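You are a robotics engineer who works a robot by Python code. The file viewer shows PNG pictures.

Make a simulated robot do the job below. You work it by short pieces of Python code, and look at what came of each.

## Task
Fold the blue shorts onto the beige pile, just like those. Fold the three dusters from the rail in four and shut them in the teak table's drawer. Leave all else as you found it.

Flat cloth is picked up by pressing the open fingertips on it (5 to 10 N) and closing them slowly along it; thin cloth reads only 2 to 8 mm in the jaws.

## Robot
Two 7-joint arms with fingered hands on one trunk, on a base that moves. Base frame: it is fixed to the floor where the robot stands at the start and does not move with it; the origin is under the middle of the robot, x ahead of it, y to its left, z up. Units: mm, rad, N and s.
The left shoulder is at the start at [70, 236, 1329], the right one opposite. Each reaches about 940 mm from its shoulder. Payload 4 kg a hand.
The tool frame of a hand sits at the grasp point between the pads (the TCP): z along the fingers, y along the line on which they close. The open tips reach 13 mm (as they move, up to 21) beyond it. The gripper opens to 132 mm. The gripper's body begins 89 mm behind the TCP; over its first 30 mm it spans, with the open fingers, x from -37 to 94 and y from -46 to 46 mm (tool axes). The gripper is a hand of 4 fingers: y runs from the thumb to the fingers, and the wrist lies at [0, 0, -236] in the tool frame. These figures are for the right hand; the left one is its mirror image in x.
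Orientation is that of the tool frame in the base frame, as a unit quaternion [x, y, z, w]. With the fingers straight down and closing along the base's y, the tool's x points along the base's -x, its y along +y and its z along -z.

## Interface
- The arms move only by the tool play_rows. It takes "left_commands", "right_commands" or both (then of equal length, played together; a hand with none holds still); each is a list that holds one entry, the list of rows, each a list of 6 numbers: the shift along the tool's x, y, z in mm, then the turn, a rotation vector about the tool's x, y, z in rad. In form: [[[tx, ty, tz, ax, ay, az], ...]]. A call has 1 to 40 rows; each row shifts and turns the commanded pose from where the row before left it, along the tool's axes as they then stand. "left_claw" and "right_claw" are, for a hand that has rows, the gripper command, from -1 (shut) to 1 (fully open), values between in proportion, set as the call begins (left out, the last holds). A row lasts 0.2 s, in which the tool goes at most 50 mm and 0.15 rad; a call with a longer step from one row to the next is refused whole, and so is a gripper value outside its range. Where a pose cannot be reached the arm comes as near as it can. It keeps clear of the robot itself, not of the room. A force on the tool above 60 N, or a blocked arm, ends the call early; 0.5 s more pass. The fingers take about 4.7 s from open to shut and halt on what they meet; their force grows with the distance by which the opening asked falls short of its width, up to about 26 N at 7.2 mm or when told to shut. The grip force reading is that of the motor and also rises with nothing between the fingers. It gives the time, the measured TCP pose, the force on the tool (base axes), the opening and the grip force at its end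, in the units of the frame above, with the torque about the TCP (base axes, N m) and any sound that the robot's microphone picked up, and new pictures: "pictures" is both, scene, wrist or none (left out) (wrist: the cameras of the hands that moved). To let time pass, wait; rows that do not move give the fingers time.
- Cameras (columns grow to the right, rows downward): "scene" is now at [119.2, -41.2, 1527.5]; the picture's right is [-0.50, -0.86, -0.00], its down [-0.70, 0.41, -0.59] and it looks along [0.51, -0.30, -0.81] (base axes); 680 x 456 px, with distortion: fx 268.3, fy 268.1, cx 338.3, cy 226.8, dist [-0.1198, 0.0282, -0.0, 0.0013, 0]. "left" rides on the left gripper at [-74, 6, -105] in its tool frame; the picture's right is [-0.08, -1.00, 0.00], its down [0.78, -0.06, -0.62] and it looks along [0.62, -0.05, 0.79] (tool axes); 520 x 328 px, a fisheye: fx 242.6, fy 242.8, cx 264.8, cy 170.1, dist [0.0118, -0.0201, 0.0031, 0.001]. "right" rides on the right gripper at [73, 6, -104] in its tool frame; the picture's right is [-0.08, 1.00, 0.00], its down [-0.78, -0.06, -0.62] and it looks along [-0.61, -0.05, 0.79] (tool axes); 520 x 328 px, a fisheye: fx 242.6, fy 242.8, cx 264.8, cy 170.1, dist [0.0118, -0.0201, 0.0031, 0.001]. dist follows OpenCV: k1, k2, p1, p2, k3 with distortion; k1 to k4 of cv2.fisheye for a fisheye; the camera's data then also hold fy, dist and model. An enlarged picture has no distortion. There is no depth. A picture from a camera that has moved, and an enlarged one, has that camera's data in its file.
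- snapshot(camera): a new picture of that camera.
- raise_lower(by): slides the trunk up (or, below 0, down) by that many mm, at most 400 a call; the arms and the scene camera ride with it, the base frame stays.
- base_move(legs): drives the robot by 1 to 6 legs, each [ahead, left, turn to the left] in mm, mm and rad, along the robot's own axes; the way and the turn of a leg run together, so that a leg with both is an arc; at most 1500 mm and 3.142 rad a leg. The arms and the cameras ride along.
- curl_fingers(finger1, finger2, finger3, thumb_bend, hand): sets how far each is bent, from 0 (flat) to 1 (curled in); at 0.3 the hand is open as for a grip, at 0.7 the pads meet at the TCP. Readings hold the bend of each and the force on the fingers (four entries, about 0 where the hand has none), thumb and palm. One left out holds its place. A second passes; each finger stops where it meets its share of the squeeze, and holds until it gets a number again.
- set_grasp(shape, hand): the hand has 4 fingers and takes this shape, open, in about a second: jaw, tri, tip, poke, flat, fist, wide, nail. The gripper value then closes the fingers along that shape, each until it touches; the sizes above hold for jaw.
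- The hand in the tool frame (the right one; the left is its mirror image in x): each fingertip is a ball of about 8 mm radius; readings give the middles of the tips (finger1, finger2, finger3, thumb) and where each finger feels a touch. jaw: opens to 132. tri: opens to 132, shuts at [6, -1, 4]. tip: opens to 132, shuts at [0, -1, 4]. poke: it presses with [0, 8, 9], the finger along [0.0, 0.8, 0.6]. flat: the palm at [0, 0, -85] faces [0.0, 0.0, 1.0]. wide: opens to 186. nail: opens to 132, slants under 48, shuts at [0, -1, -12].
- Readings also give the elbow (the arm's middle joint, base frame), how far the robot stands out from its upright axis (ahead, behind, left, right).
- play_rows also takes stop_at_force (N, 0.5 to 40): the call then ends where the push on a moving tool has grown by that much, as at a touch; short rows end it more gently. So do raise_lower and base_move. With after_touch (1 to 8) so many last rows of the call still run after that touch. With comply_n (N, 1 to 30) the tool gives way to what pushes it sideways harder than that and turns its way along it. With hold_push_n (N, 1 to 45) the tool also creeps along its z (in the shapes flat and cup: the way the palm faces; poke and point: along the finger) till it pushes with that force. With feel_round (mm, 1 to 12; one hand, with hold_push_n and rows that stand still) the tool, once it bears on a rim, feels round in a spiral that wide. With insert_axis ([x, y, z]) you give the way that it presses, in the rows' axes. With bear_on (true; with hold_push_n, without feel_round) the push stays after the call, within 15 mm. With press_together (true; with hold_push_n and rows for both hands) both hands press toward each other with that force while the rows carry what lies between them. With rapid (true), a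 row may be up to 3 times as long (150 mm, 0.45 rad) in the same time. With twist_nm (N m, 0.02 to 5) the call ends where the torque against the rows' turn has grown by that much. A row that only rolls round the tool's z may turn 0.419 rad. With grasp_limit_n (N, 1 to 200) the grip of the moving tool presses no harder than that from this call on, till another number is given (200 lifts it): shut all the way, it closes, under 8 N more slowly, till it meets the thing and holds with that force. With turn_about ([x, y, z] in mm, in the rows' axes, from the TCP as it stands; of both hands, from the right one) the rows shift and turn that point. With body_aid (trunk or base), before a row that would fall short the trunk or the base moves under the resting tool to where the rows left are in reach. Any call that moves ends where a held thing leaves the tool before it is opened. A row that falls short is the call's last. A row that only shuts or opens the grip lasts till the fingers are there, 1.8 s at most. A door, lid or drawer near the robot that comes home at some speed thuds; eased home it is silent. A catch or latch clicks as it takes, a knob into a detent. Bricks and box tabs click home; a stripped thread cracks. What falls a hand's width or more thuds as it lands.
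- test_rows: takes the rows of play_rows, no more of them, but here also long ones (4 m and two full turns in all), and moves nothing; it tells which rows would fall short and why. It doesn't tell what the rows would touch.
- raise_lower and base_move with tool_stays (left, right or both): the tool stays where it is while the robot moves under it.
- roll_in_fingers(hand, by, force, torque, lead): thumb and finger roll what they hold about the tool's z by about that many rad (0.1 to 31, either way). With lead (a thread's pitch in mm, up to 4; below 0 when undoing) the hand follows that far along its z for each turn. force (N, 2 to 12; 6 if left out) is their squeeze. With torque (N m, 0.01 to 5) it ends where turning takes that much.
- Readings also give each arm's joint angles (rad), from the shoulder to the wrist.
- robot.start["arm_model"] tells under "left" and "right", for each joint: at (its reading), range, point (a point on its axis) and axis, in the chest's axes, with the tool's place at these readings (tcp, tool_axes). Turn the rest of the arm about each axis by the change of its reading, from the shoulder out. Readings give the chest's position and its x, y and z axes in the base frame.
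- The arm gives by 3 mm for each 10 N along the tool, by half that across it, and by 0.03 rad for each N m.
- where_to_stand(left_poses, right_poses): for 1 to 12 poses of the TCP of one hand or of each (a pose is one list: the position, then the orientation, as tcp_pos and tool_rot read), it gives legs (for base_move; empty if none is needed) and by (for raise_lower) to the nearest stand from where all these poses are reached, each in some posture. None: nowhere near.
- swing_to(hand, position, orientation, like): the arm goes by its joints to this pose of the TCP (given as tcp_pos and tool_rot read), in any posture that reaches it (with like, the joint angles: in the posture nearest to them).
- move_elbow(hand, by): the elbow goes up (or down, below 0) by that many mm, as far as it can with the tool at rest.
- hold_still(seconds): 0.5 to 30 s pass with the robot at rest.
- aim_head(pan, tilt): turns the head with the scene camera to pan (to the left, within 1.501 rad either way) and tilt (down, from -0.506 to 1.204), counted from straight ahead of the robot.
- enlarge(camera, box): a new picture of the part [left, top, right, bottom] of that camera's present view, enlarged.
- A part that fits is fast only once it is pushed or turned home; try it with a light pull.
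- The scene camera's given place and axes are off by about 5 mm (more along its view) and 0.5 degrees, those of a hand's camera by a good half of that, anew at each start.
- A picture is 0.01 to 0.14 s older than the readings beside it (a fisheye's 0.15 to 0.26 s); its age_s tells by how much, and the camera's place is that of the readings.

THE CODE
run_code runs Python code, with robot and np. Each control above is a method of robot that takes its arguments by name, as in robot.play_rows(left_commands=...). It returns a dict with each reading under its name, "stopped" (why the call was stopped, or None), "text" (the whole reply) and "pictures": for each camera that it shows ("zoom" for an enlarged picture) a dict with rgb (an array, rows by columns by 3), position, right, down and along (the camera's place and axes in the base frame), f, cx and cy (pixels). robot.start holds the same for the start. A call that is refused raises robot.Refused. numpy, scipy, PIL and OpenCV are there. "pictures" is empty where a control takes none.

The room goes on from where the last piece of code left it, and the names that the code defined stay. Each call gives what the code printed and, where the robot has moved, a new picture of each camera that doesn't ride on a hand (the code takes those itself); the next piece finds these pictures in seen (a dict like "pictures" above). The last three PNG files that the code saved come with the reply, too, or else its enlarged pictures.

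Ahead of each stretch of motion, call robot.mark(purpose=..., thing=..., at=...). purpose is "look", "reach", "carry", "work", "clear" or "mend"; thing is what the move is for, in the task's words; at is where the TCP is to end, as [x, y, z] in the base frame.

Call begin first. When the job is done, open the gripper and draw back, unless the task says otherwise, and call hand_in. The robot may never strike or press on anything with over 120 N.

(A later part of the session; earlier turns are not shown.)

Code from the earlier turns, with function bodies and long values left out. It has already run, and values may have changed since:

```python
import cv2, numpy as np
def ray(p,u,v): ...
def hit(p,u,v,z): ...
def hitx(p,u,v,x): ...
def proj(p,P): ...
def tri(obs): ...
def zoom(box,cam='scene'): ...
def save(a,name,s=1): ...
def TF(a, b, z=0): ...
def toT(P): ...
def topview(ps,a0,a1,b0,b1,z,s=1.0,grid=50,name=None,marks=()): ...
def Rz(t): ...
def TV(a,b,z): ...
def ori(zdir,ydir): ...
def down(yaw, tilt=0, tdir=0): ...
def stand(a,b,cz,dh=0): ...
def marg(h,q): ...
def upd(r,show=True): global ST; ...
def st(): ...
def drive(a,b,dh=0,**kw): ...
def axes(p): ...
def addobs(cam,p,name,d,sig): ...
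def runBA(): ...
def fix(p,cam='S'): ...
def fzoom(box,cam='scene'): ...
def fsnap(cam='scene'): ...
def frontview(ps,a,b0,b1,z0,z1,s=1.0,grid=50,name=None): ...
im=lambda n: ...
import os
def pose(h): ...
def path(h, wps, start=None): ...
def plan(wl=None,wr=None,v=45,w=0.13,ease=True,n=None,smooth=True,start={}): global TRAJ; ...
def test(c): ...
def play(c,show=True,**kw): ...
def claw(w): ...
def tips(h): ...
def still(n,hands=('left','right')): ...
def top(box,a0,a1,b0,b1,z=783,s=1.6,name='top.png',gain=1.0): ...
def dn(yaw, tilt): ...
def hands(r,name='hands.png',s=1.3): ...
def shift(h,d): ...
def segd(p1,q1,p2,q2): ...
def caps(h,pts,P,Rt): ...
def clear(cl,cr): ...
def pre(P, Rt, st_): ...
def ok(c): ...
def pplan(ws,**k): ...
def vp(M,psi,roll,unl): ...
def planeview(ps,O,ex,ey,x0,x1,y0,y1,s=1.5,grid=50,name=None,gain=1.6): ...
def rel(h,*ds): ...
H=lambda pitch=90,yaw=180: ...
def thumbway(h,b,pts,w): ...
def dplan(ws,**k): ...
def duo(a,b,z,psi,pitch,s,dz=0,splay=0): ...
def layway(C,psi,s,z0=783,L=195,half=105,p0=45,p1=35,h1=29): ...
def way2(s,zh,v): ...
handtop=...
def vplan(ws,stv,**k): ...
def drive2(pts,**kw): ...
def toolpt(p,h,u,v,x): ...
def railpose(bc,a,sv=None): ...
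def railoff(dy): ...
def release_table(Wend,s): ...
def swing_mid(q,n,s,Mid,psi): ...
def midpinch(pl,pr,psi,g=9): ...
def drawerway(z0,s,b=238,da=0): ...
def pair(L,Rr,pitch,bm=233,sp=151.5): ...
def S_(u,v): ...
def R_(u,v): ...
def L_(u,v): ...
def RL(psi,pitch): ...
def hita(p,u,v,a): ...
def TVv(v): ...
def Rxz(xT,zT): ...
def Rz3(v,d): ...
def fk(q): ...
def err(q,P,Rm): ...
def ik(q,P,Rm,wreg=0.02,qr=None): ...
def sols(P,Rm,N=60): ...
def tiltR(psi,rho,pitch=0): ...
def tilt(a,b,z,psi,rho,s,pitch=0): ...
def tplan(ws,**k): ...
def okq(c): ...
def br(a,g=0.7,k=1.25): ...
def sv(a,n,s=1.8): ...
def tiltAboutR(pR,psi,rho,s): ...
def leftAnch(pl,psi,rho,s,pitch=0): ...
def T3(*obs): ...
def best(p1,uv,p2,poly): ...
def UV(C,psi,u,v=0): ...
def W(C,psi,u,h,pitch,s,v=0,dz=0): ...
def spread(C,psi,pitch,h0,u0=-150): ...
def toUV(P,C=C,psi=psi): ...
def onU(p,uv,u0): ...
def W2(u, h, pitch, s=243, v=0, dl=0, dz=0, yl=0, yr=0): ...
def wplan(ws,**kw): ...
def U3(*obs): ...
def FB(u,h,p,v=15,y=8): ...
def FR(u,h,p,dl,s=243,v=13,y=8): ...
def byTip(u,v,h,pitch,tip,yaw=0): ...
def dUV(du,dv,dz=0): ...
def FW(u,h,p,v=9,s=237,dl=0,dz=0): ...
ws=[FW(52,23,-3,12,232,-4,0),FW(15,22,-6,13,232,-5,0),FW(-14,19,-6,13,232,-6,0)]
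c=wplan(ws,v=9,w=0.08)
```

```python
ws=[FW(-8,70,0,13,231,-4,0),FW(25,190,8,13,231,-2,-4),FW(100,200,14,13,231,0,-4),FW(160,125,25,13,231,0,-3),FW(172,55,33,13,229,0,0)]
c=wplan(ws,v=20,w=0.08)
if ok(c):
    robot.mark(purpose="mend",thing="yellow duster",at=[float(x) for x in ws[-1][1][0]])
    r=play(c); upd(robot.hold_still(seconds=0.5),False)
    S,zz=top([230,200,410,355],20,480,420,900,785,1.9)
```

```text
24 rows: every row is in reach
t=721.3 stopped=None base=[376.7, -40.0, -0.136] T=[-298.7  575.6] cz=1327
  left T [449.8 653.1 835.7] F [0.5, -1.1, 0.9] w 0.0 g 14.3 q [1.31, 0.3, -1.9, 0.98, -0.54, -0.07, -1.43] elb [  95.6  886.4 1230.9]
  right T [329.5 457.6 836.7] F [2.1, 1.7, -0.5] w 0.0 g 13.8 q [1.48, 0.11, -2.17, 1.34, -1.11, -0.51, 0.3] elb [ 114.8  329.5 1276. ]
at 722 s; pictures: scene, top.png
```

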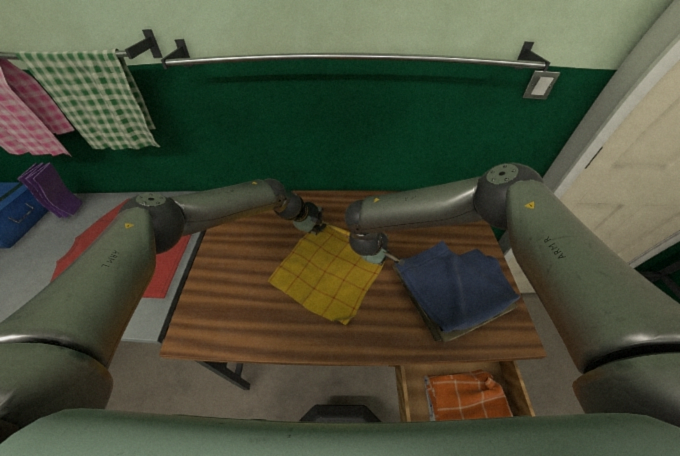

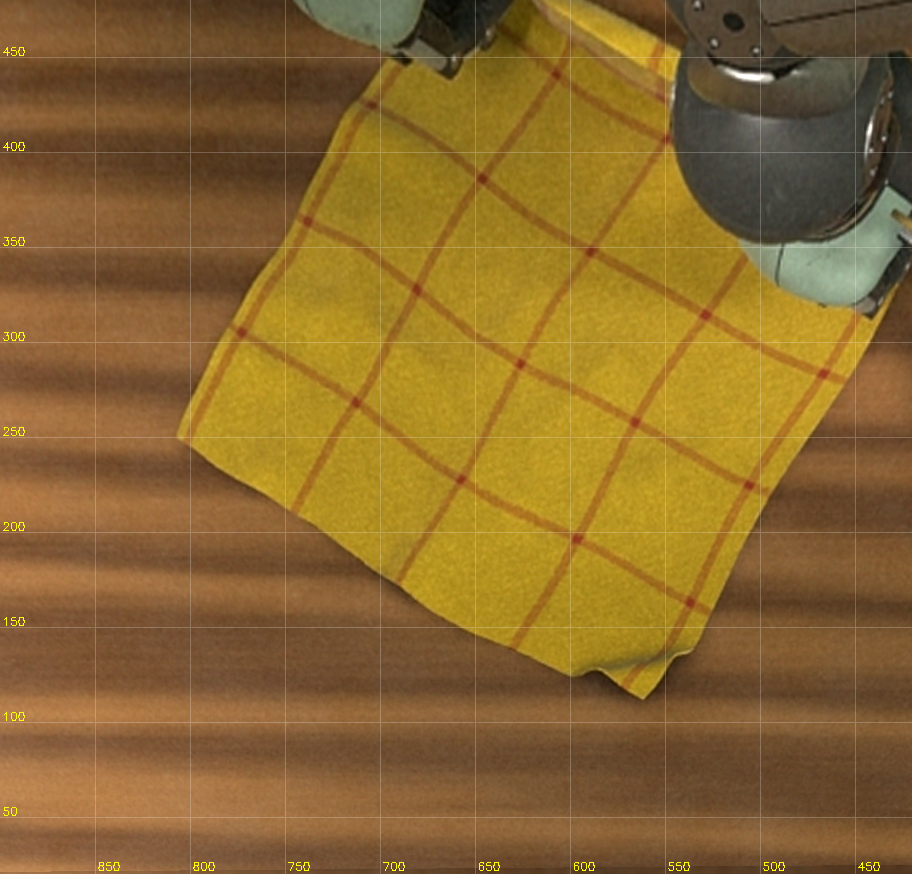

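```python
r=drive(-199,578,0,tool_stays='both'); print(r['text'][:300])
ws=[FW(215,52,33,14,229),FW(262,24,30,14,229)]
c=wplan(ws,v=14,w=0.08); ok(c); print([toT(x[0]).round() for x in ws[-1]])
```

```text
t=724.8 stopped=None base=[470.0, -51.9, -0.148] T=[-204.6  577. ] cz=1327
  left T [449.  652.9 835.1] F [0.8, -0.5, 0.9] w 0.0 g 13.6 q [1.31, 0.52, -1.9, 1.48, -0.52, -0.37, -1.34] elb [ 171.2  958.9 1234.9]
  right T [328.8 457.2 835.8] F [1.6, 1.1, -0.5] w 0.0 g 14.0 q [1.45, 0.14, -2.15, 1.66, -1.31, -0.66, 0.62] elb [ 209.5  316.  1268. ]
time: 724.8
left_tcp_pos: [1127.8, -69.1, 835.1]
left_tool_rot: [-0.403, 0.871, -0.256, 0.118]
left_ft_force: [0.8, -0.5, 0.9]
left_torque: [-0.06, 0.35, -0.2]
left_width: 0.0
left_gripper_force: 13.6
left_shape: jaw
left_bend: [0.75, 0.7, 0.75, 0.69]
left_finger forces: [0.1, 0.1, 0.1, 0.0, 0.0, 0.
10 rows: every row is in reach
[array([528., 605., 807.]), array([407., 411., 807.])]
at 725 s; pictures: scene
```

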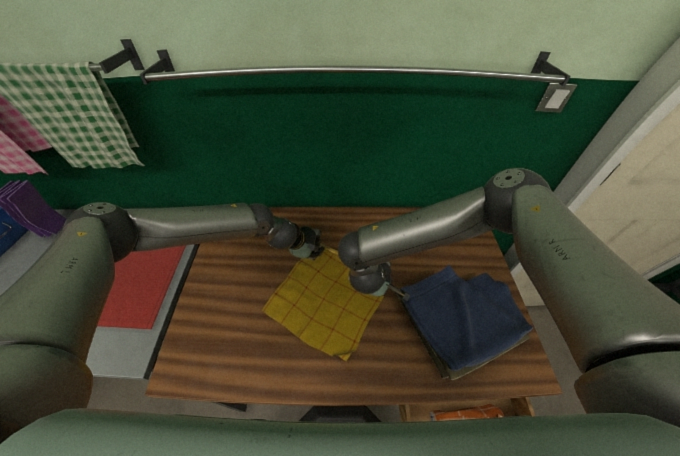

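```python
ws=[FW(215,58,30,18,229),FW(256,38,24,20,229)]
c=wplan(ws,v=14,w=0.08)
if ok(c):
    play(c,show=False)
    robot.mark(purpose="clear",thing="yellow duster",at=[float(x) for x in FW(240,120,8,20,290)[1][0]])
    c=wplan([FW(262,42,18,20,229)],n=6,ease=False)
    if ok(c):
        play(c,left_claw=claw(64),right_claw=claw(64),grasp_limit_n=200,show=False)
        c=wplan([FW(266,75,12,20,262),FW(235,125,8,20,290)],v=16,w=0.08)
        if ok(c):
            r=play(c)
            S,zz=top([240,225,420,375],60,560,360,860,785,1.8)
            PL=fsnap('left'); PR=fsnap('right'); save(np.hstack([br(PL['rgb'],0.8,1.1),br(PR['rgb'],0.8,1.1)]).clip(0,255),'hands.png',1.3)
            handtop(PL,PR,120,560,360,800,785,1.6)
```

```text
9 rows: every row is in reach
6 rows: every row is in reach
9 rows: every row is in reach
t=732.4 stopped=None base=[470.1, -51.9, -0.148] T=[-204.5  577. ] cz=1327
  left T [521.7 651.9 909.4] F [2.2, -0.1, 0.7] w 63.6 g 0.1 q [1.56, -0.04, -2.23, 0.63, -0.97, 0.47, -1.26] elb [ 215.   773.2 1304. ]
  right T [371.7 404.8 907.8] F [0.3, -0.2, -0.8] w 63.6 g 0.0 q [1.64, 0.46, -2.02, 1.59, -1.17, -0.09, 0.1] elb [ 190.3  211.1 1335.1]
at 732 s; pictures: scene, top.png, hands.png, tv.png
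```

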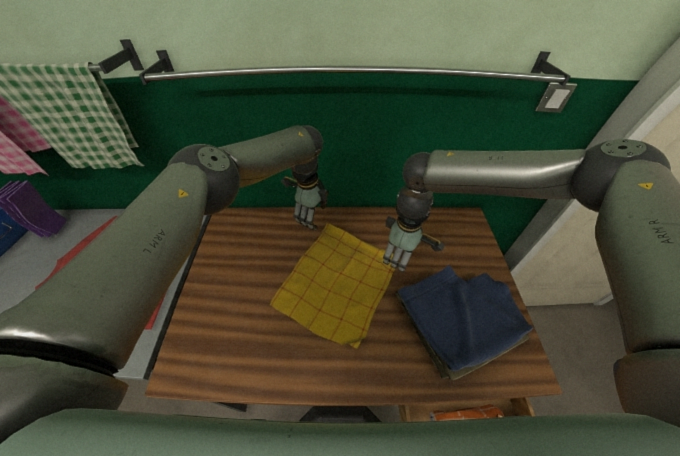

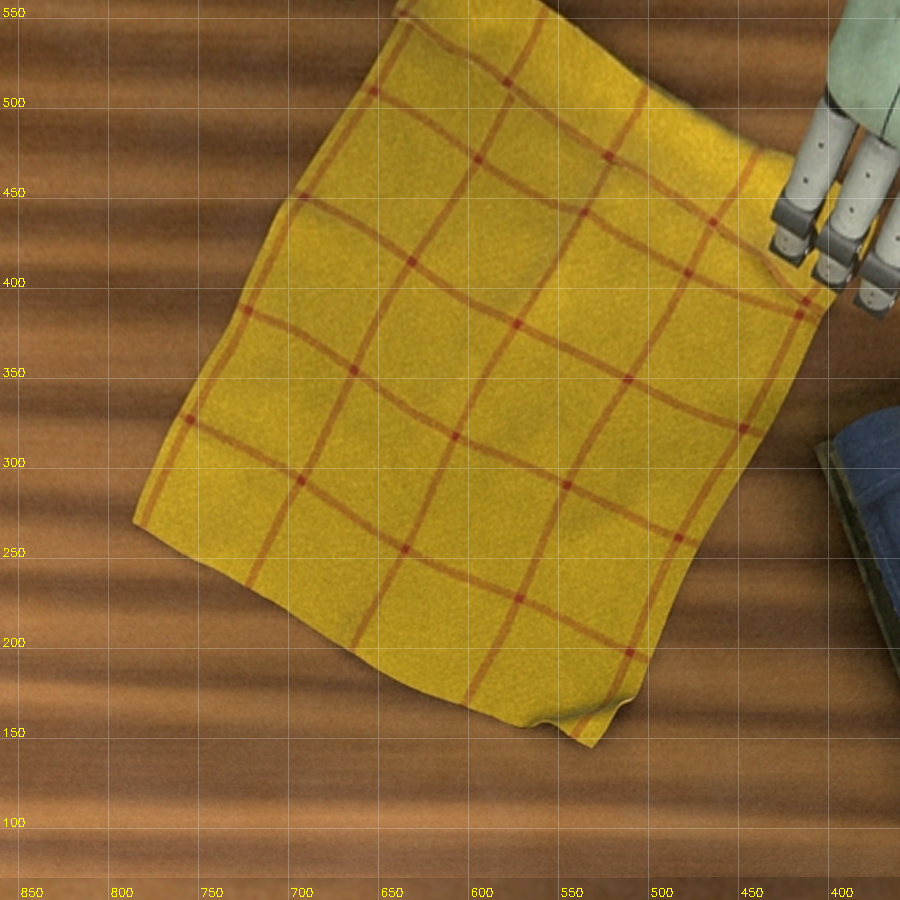

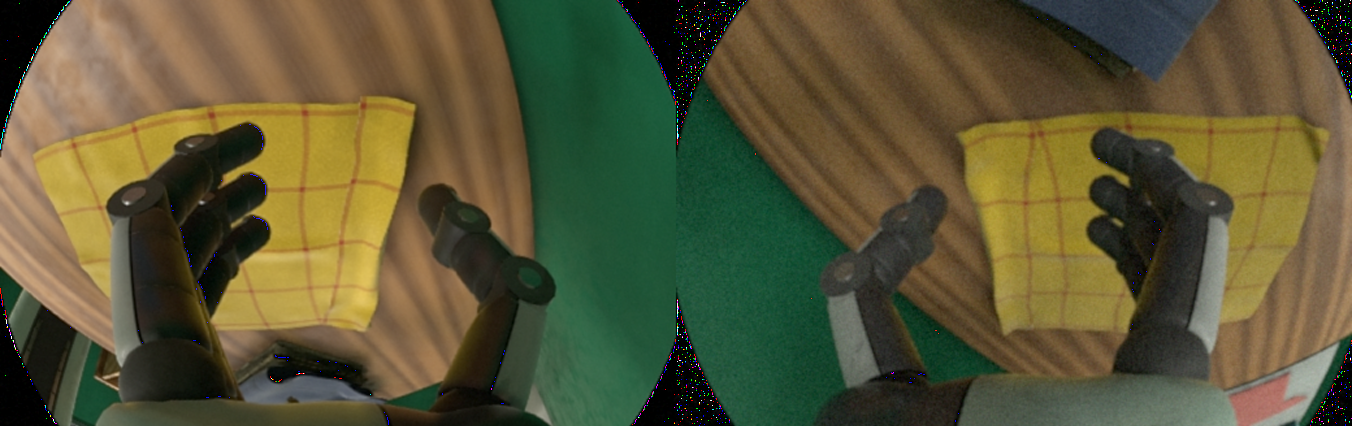

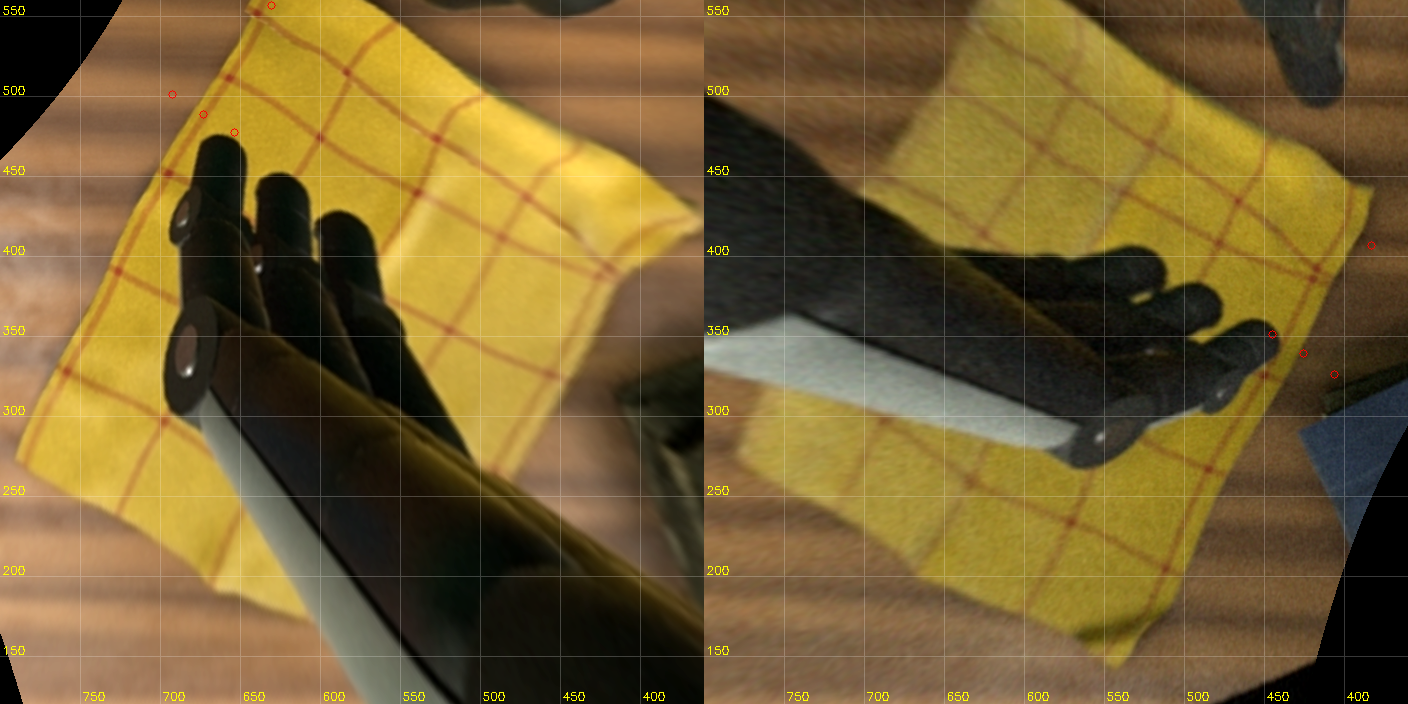

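```python
def two(L,Rr,z,pitch=0):
    L=np.array(L,float);Rr=np.array(Rr,float); dd=L-Rr; ps=-np.degrees(np.arctan2(dd[0],dd[1])); Rm=RL(ps,pitch)
    return (TF(*L,z),Rm),(TF(*Rr,z),Rm)
Lp,Rp=(443.5,673),(333.5,463)
w0=two((455,668),(340,452),862,3); w1=two(Lp,Rp,818)
c=wplan([w0,w1],v=20,w=0.08)
if ok(c):
    robot.mark(purpose="reach",thing="yellow duster",at=[float(x) for x in two(Lp,Rp,796)[1][0]])
    r=play(c,left_claw=claw(52),right_claw=claw(52))
    PL=fsnap('left'); PR=fsnap('right')
    topview([PL],370,530,590,760,785,4.0,name='a.png',marks=[t[:2] for t in tips('left')]); topview([PR],250,410,400,570,785,4.0,name='b.png',marks=[t[:2] for t in tips('right')])
    save(np.hstack([im('a.png'),im('b.png')]),'tv.png'); os.remove('a.png'); os.remove('b.png')
    print(tips('left').round(1),tips('right').round(1))
```

```text
9 rows: every row is in reach
t=735.3 stopped=None base=[470.1, -51.9, -0.148] T=[-204.5  577. ] cz=1327
  left T [444.7 673.8 817.7] F [1.4, 0.3, 0.3] w 51.3 g 0.0 q [1.44, 0.02, -2.2, 0.77, -1.01, 0.33, -1.16] elb [ 211.   793.8 1262. ]
  right T [332.7 462.9 818.5] F [0.6, 0.1, -0.6] w 51.6 g 0.1 q [1.45, 0.33, -2.02, 1.43, -1.07, -0.05, 0.02] elb [ 200.1  253.8 1272.9]
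[[425.  710.4 813.1]
 [414.3 689.5 812.5]
 [403.7 668.9 812.5]
 [475.8 658.  813.5]] [[291.9 458.1 813.8]
 [303.2 478.6 813.4]
 [312.8 499.3 813.5]
 [363.7 445.9 814.8]]
at 735 s; pictures: scene, tv.png
```

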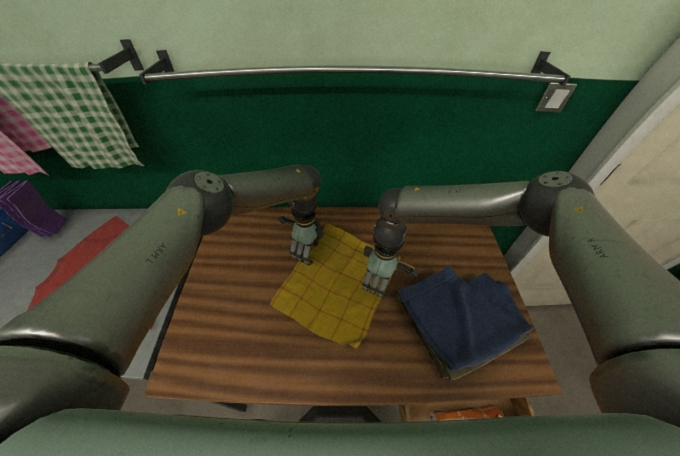

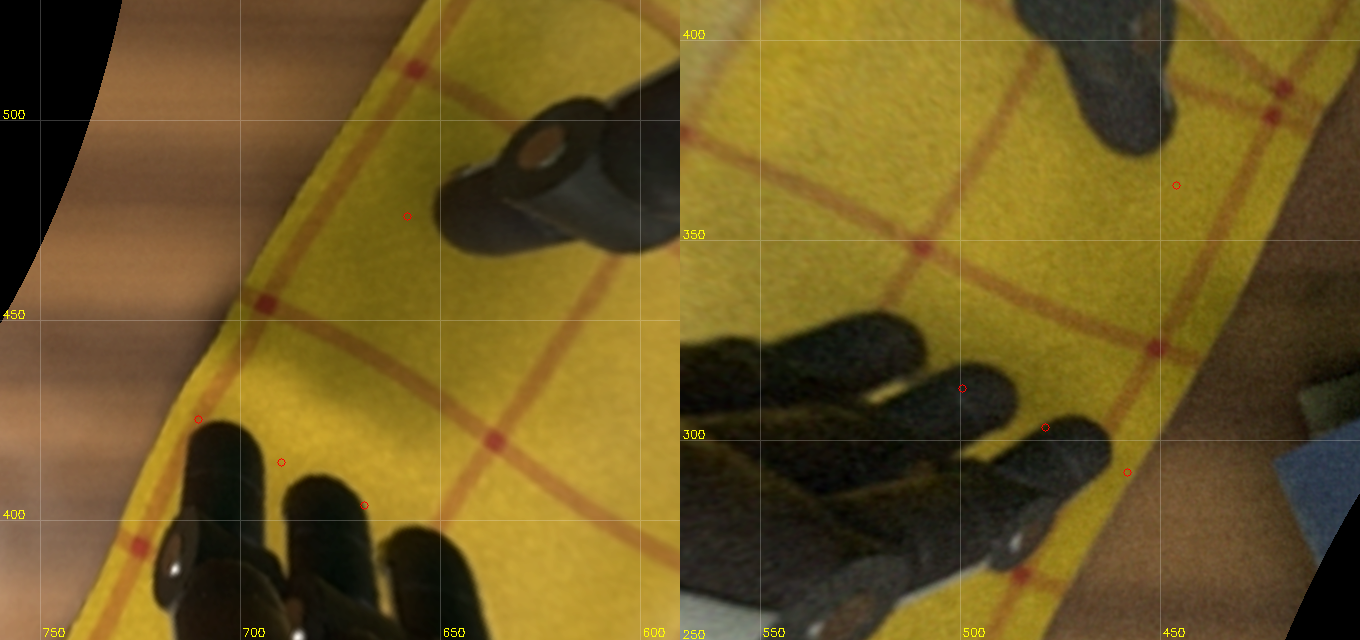

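```python
c=plan(rel('left',TV(0.8,-0.5,-18)),rel('right',TV(-1.3,0.7,-19)),n=3,ease=False)
play(c,show=False)
r=play(still(5),hold_push_n=6,show=False)
r=play(still(12),left_claw=-1,right_claw=-1,hold_push_n=7,grasp_limit_n=14)
zr=fzoom([150,40,400,280],'right'); zl=fzoom([150,40,400,280],'left'); sv(zr['rgb'],'zr.png',1.6); sv(zl['rgb'],'zl.png',1.6)
print(np.linalg.norm(pose('left')[0]-pose('right')[0]))
```

```text
t=743.6 stopped=None base=[470.1, -51.9, -0.148] T=[-204.5  577. ] cz=1328
  left T [445.5 673.2 797.3] F [0.6, -1.1, 5.8] w 0.0 g 14.2 q [1.38, -0.03, -2.24, 0.65, -0.98, 0.38, -1.19] elb [ 204.4  775.7 1242.1]
  right T [332.  465.2 794.1] F [0.1, 0.6, 8.5] w 1.5 g 13.8 q [1.4, 0.3, -2.04, 1.36, -1.03, -0.06, -0.01] elb [ 198.9  263.  1256. ]
237.02212976850922
at 744 s; pictures: scene, zr.png, zl.png
```

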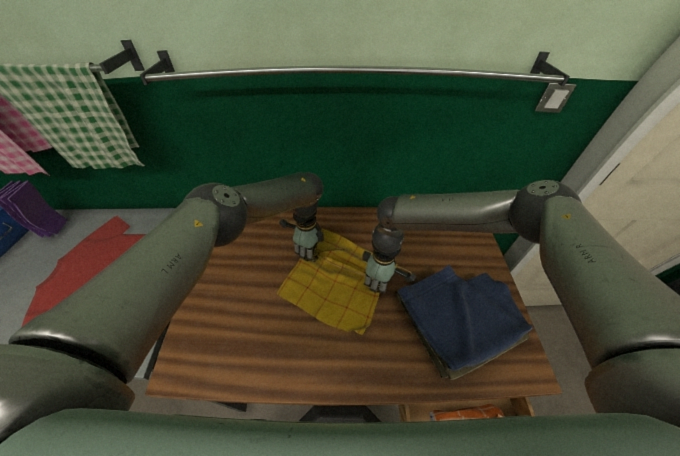

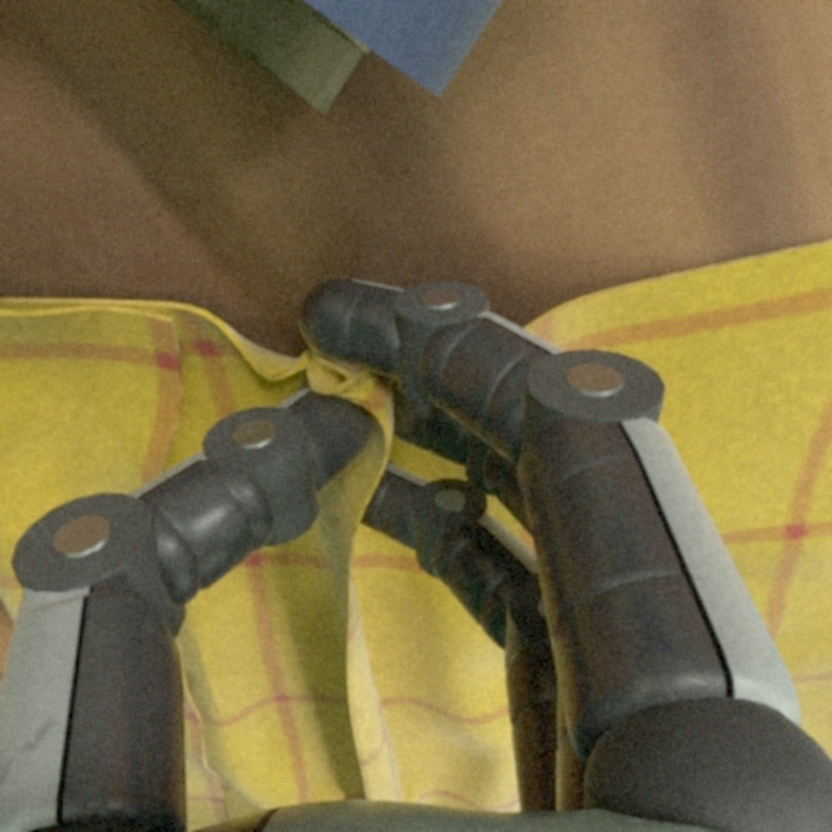

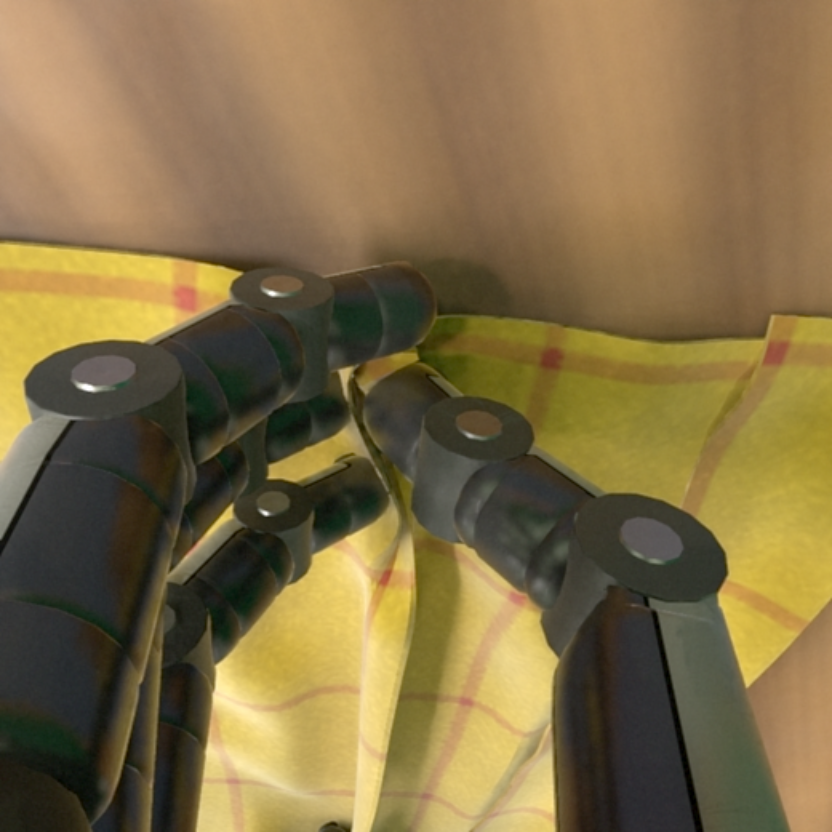

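```python
C=(290,660); psi=-38
def toUV(P,C_=None,psi_=None):
    C_=C_ or C; p=np.radians(psi if psi_ is None else psi_); t=toT(P); x,y=t[0]-C_[0],t[1]-C_[1]
    return np.array([x*np.cos(p)+y*np.sin(p),-x*np.sin(p)+y*np.cos(p),t[2]-783])
print(toUV(pose('left')[0]).round(),toUV(pose('right')[0]).round())
s1=234
up=two((444,671.5),(333,466),783+110,2)
ws=[up,FW(150,255,6,0,s1)]
lay=[FW(150,190,10,0,s1),FW(105,168,13,0,s1),FW(40,140,15,0,s1),FW(-30,85,15,0,s1),FW(-75,42,12,0,s1),FW(-84,22,8,0,s1)]
c=wplan(ws+lay,v=40,w=0.1); ok(c)
c=wplan(ws,v=22,w=0.08)
if ok(c):
    robot.mark(purpose="work",thing="yellow duster",at=[float(x) for x in lay[-1][1][0]])
    r=play(c); upd(robot.hold_still(seconds=0.8),False)
    zr=fzoom([170,30,380,240],'right'); zl=fzoom([150,30,360,240],'left'); zs=fzoom([290,180,410,300])
    sv(zr['rgb'],'zr.png',1.6); sv(zl['rgb'],'zl.png',1.6); sv(zs['rgb'],'zs.png',1.6)
```

```text
[114. 106.  14.] [ 153. -128.   11.]
18 rows: every row is in reach
14 rows: every row is in reach
t=747.0 stopped=None base=[470.1, -51.9, -0.148] T=[-204.5  577. ] cz=1327
  left T [ 479.4  659.4 1035.7] F [1.0, -0.4, 0.3] w 0.0 g 13.7 q [1.83, 0.14, -2.07, 1.05, -1.18, 0.41, -1.28] elb [ 209.1  834.  1400.8]
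  right T [ 336.4  474.2 1035.1] F [1.7, 0.4, -0.5] w 0.0 g 13.9 q [1.95, 0.33, -2.03, 1.75, -1.24, 0.2, 0.47] elb [ 184.9  253.6 1439.2]
at 748 s; pictures: scene, zr.png, zl.png, zs.png
```

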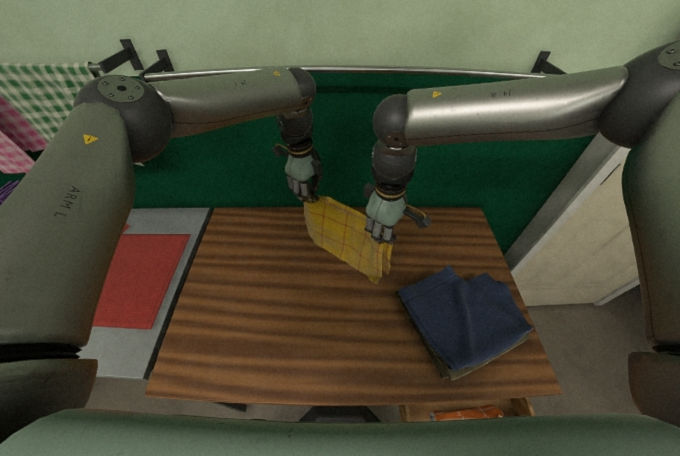

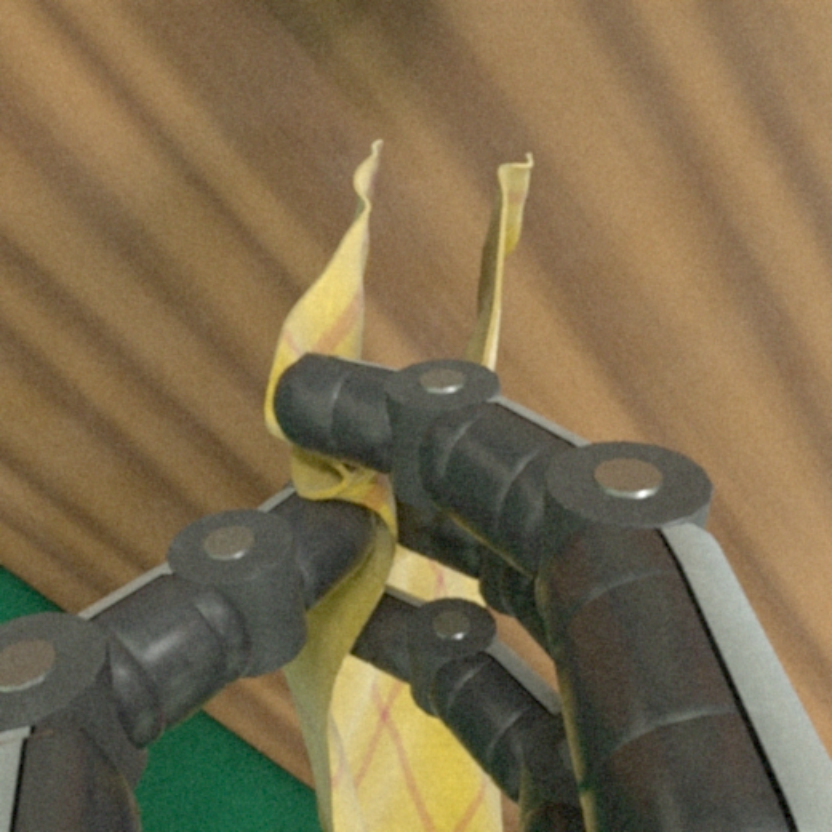

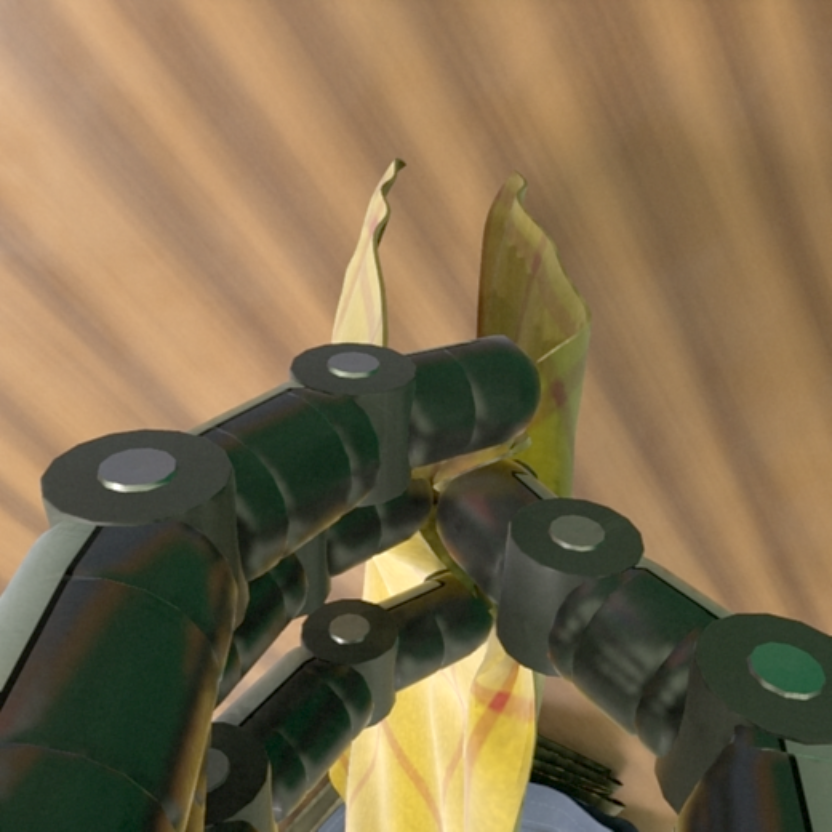

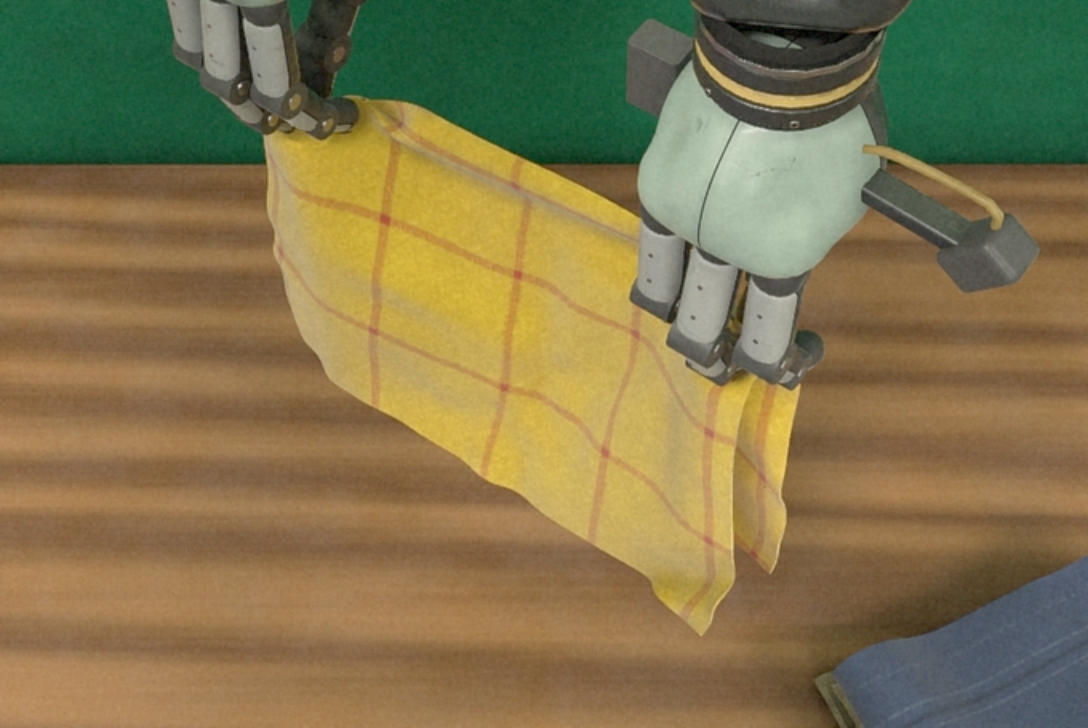

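```python
lay=[FW(152,198,8,0,s1),FW(112,177,12,0,s1),FW(45,152,15,0,s1),FW(-30,95,17,0,s1),FW(-72,48,16,0,s1),FW(-86,24,12,0,s1)]
c=wplan(lay,v=16,w=0.08)
if ok(c):
    r=play(c); upd(robot.hold_still(seconds=0.5),False)
    S,zz=top([240,240,420,390],60,520,420,880,787,1.9)
    zr=fzoom([90,40,390,300],'right'); zl=fzoom([150,40,450,300],'left'); sv(zr['rgb'],'zr.png',1.6); sv(zl['rgb'],'zl.png',1.6)
```

```text
25 rows: every row is in reach
t=754.5 stopped=None base=[470.1, -51.9, -0.148] T=[-204.5  577. ] cz=1327
  left T [294.7 802.4 805.1] F [1.4, 0.2, 1.1] w 0.0 g 14.0 q [1.46, 0.8, -2.15, 1.79, -0.73, -0.27, -1.33] elb [ 127.9 1041.6 1282. ]
  right T [151.2 621.2 806. ] F [1.1, 0.2, -0.3] w 0.0 g 14.0 q [1.44, -0.22, -2.17, 1.7, -1.2, -0.32, 1.05] elb [ 194.3  441.8 1265. ]
at 755 s; pictures: scene, top.png, zr.png, zl.png
```

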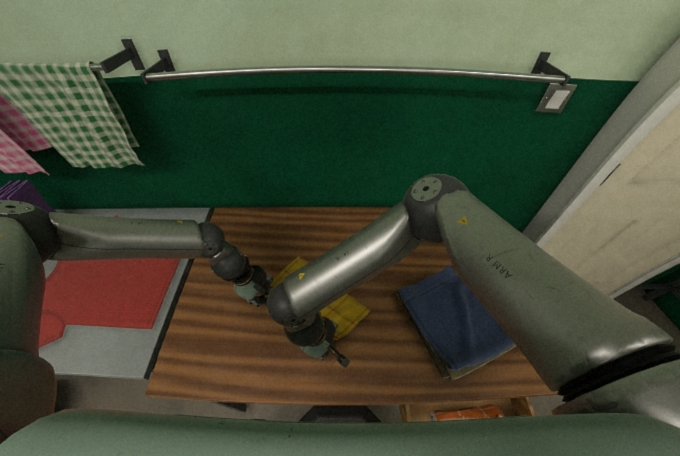

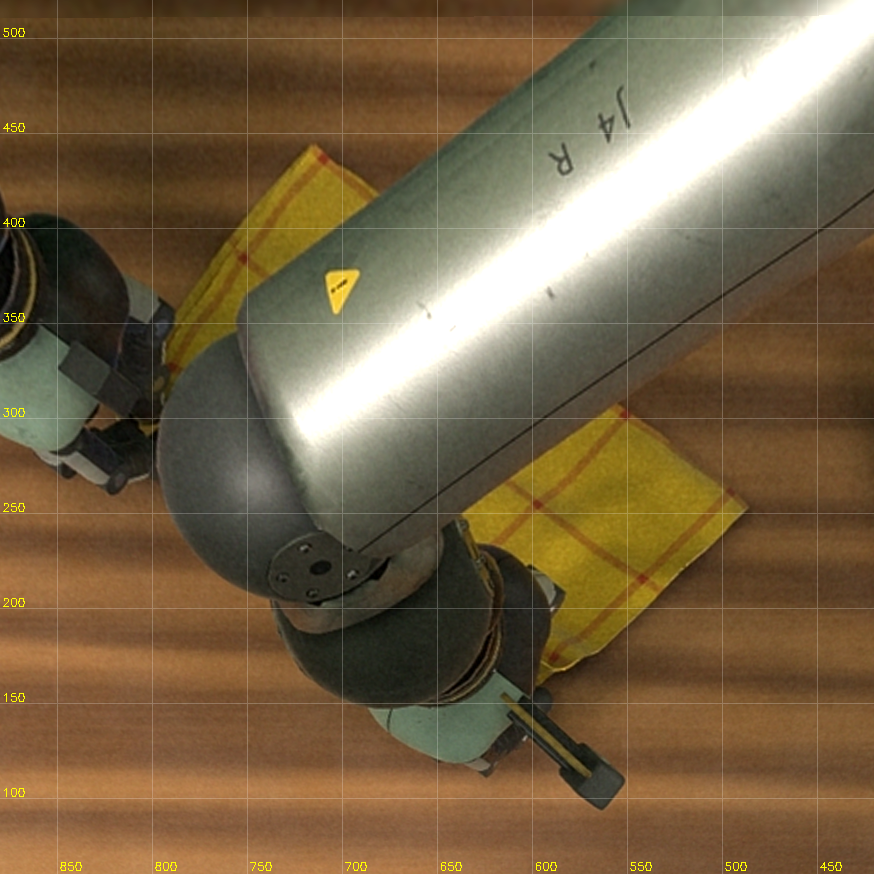

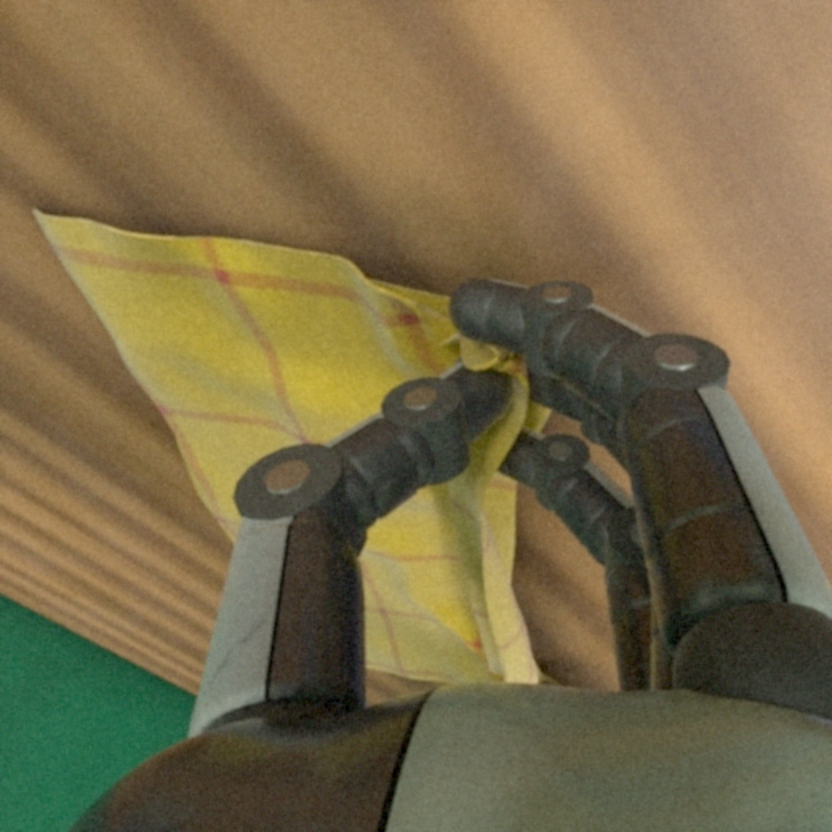

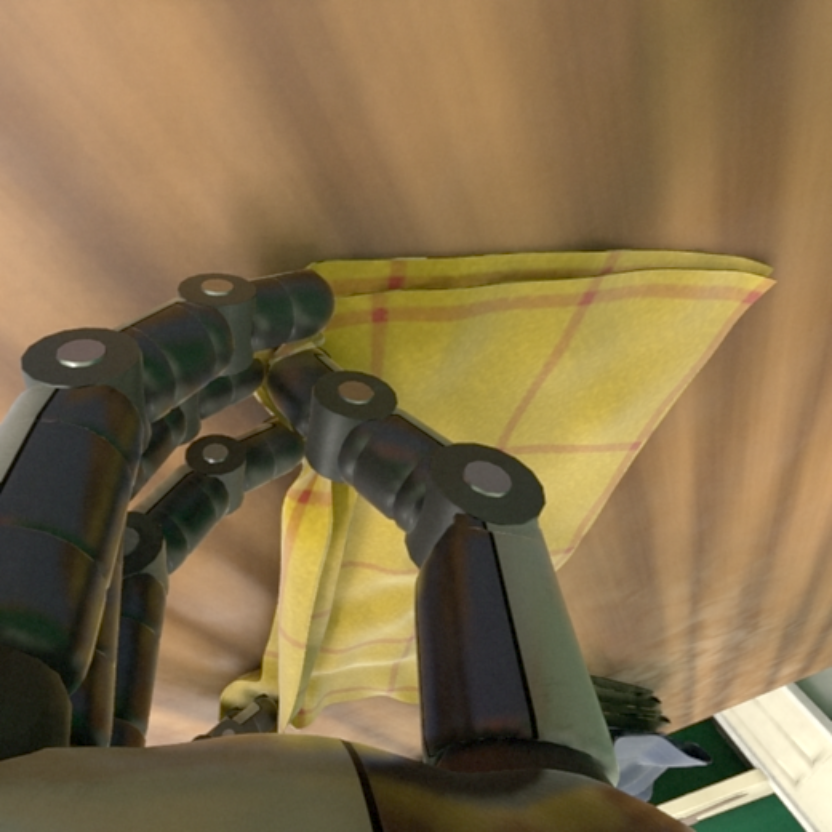

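```python
robot.mark(purpose="clear",thing="yellow duster",at=[float(x) for x in FW(-80,120,3,0,270)[1][0]])
c=wplan([FW(-90,26,6,0,s1)],n=8,ease=False)
if ok(c):
    play(c,left_claw=claw(80),right_claw=claw(80),grasp_limit_n=200,show=False)
    upd(robot.hold_still(seconds=0.6),False)
    zr=fzoom([90,40,420,300],'right'); zl=fzoom([120,40,450,300],'left'); sv(zr['rgb'],'zr.png',1.6); sv(zl['rgb'],'zl.png',1.6); st()
```

```text
8 rows: every row is in reach
t=757.8 stopped=None base=[470.1, -51.9, -0.148] T=[-204.5  577. ] cz=1327
  left T [291.  807.9 809.1] F [1.6, 0.3, 0.5] w 79.8 g 0.2 q [1.49, 0.73, -2.14, 1.74, -0.86, -0.2, -1.26] elb [ 142.9 1023.5 1287. ]
  right T [147.5 623.5 808.9] F [0.7, -0.3, -0.6] w 78.6 g 0.2 q [1.44, -0.14, -2.14, 1.73, -1.13, -0.28, 0.96] elb [ 202.2  415.9 1267.1]
at 758 s; pictures: scene, zr.png, zl.png
```

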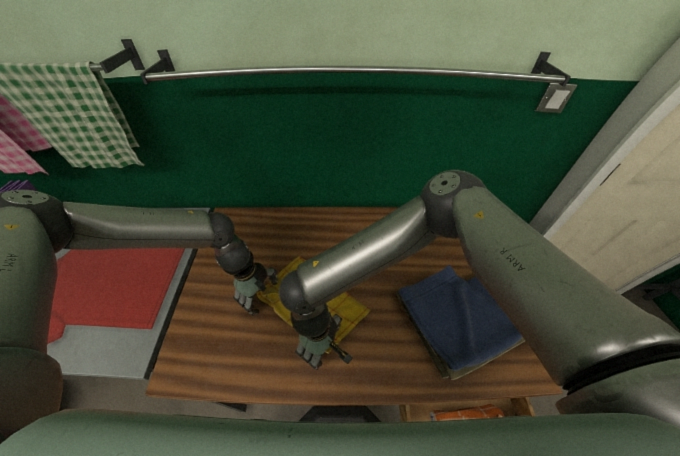

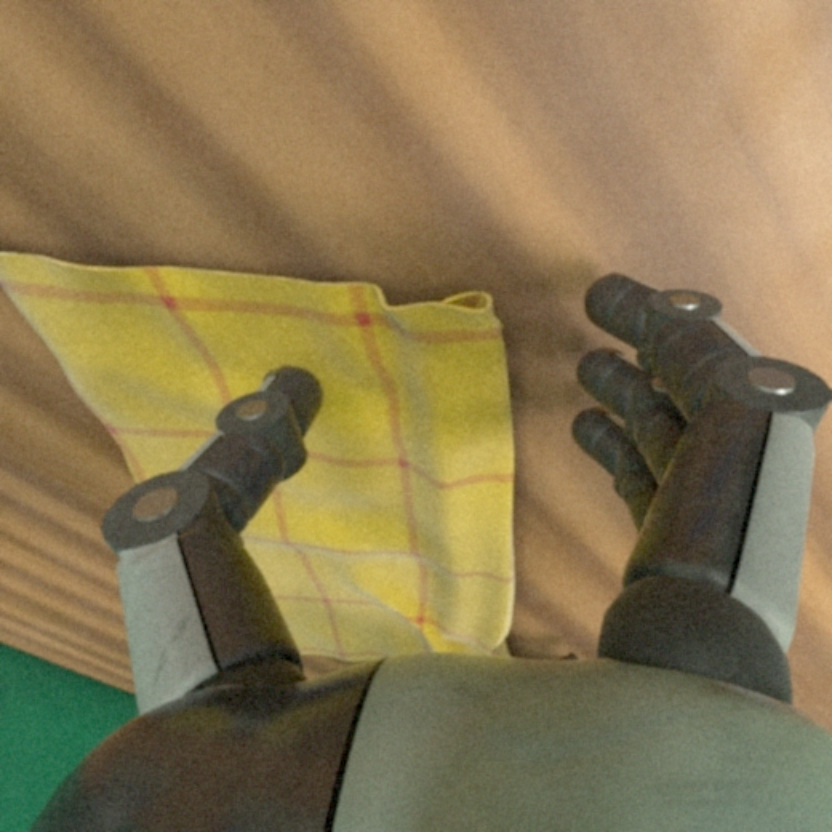

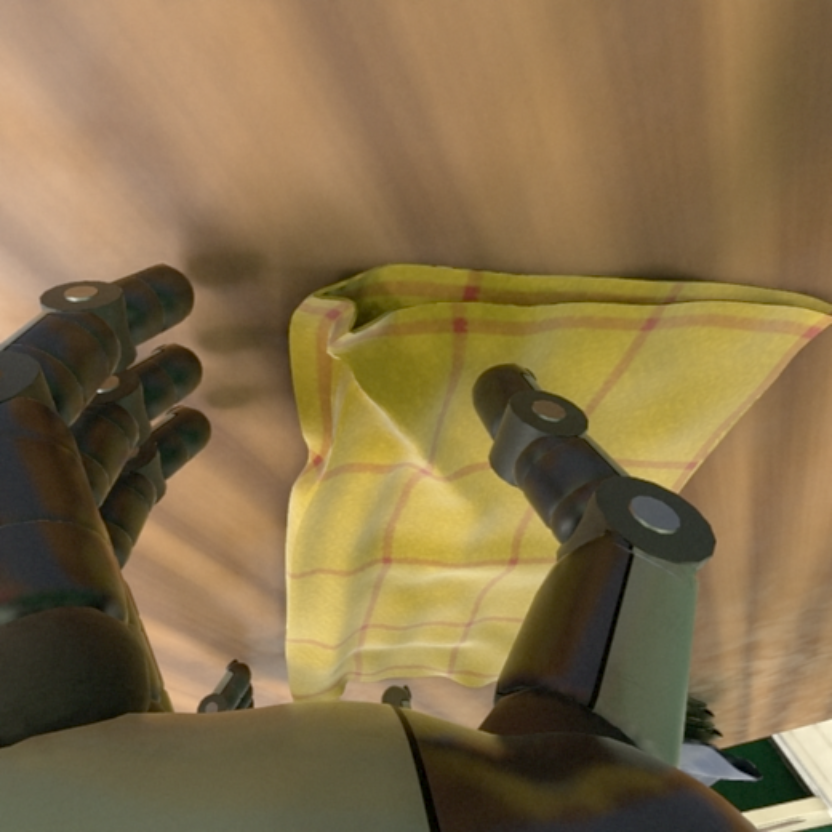

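```python
def HP(u,v,h,yaw,pitch=0): return (TF(*UV(C,psi,u,v),783+h),RL(psi+yaw,pitch))
wl=[HP(-92,122,70,2,4),HP(-100,80,115,40),HP(-108,5,105,90)]
wr=[HP(-88,-122,70,2,4),HP(20,-100,115,40),HP(108,-5,105,90)]
c=plan(wl,wr,v=30,w=0.12)
print(np.linalg.norm(TRAJ['left'][0]-TRAJ['right'][0],axis=1).min())
if ok(c):
    robot.mark(purpose="reach",thing="yellow duster",at=[float(x) for x in HP(70,0,13,90)[0]])
    r=play(c)
    S,zz=top([240,240,420,390],80,500,440,880,787,2.0)
    PL=fsnap('left'); PR=fsnap('right'); handtop(PL,PR,90,480,460,860,787,1.8)
```

```text
195.60292438676558
17 rows: every row is in reach
t=761.8 stopped=None base=[470.1, -51.9, -0.148] T=[-204.5  577. ] cz=1328
  left T [207.6 730.5 887.8] F [1.6, 0.3, 0.5] w 79.8 g 0.0 q [1.49, 0.64, -1.9, 2.06, -1.26, -0.24, 0.73] elb [ 164.1  994.2 1292.9]
  right T [372.5 590.4 886.9] F [0.1, -0.5, -0.3] w 78.6 g 0.1 q [1.66, -0.07, -2.22, 1.18, -0.99, 0.31, -1.17] elb [ 211.9  390.9 1338.1]
at 762 s; pictures: scene, top.png, tv.png
```

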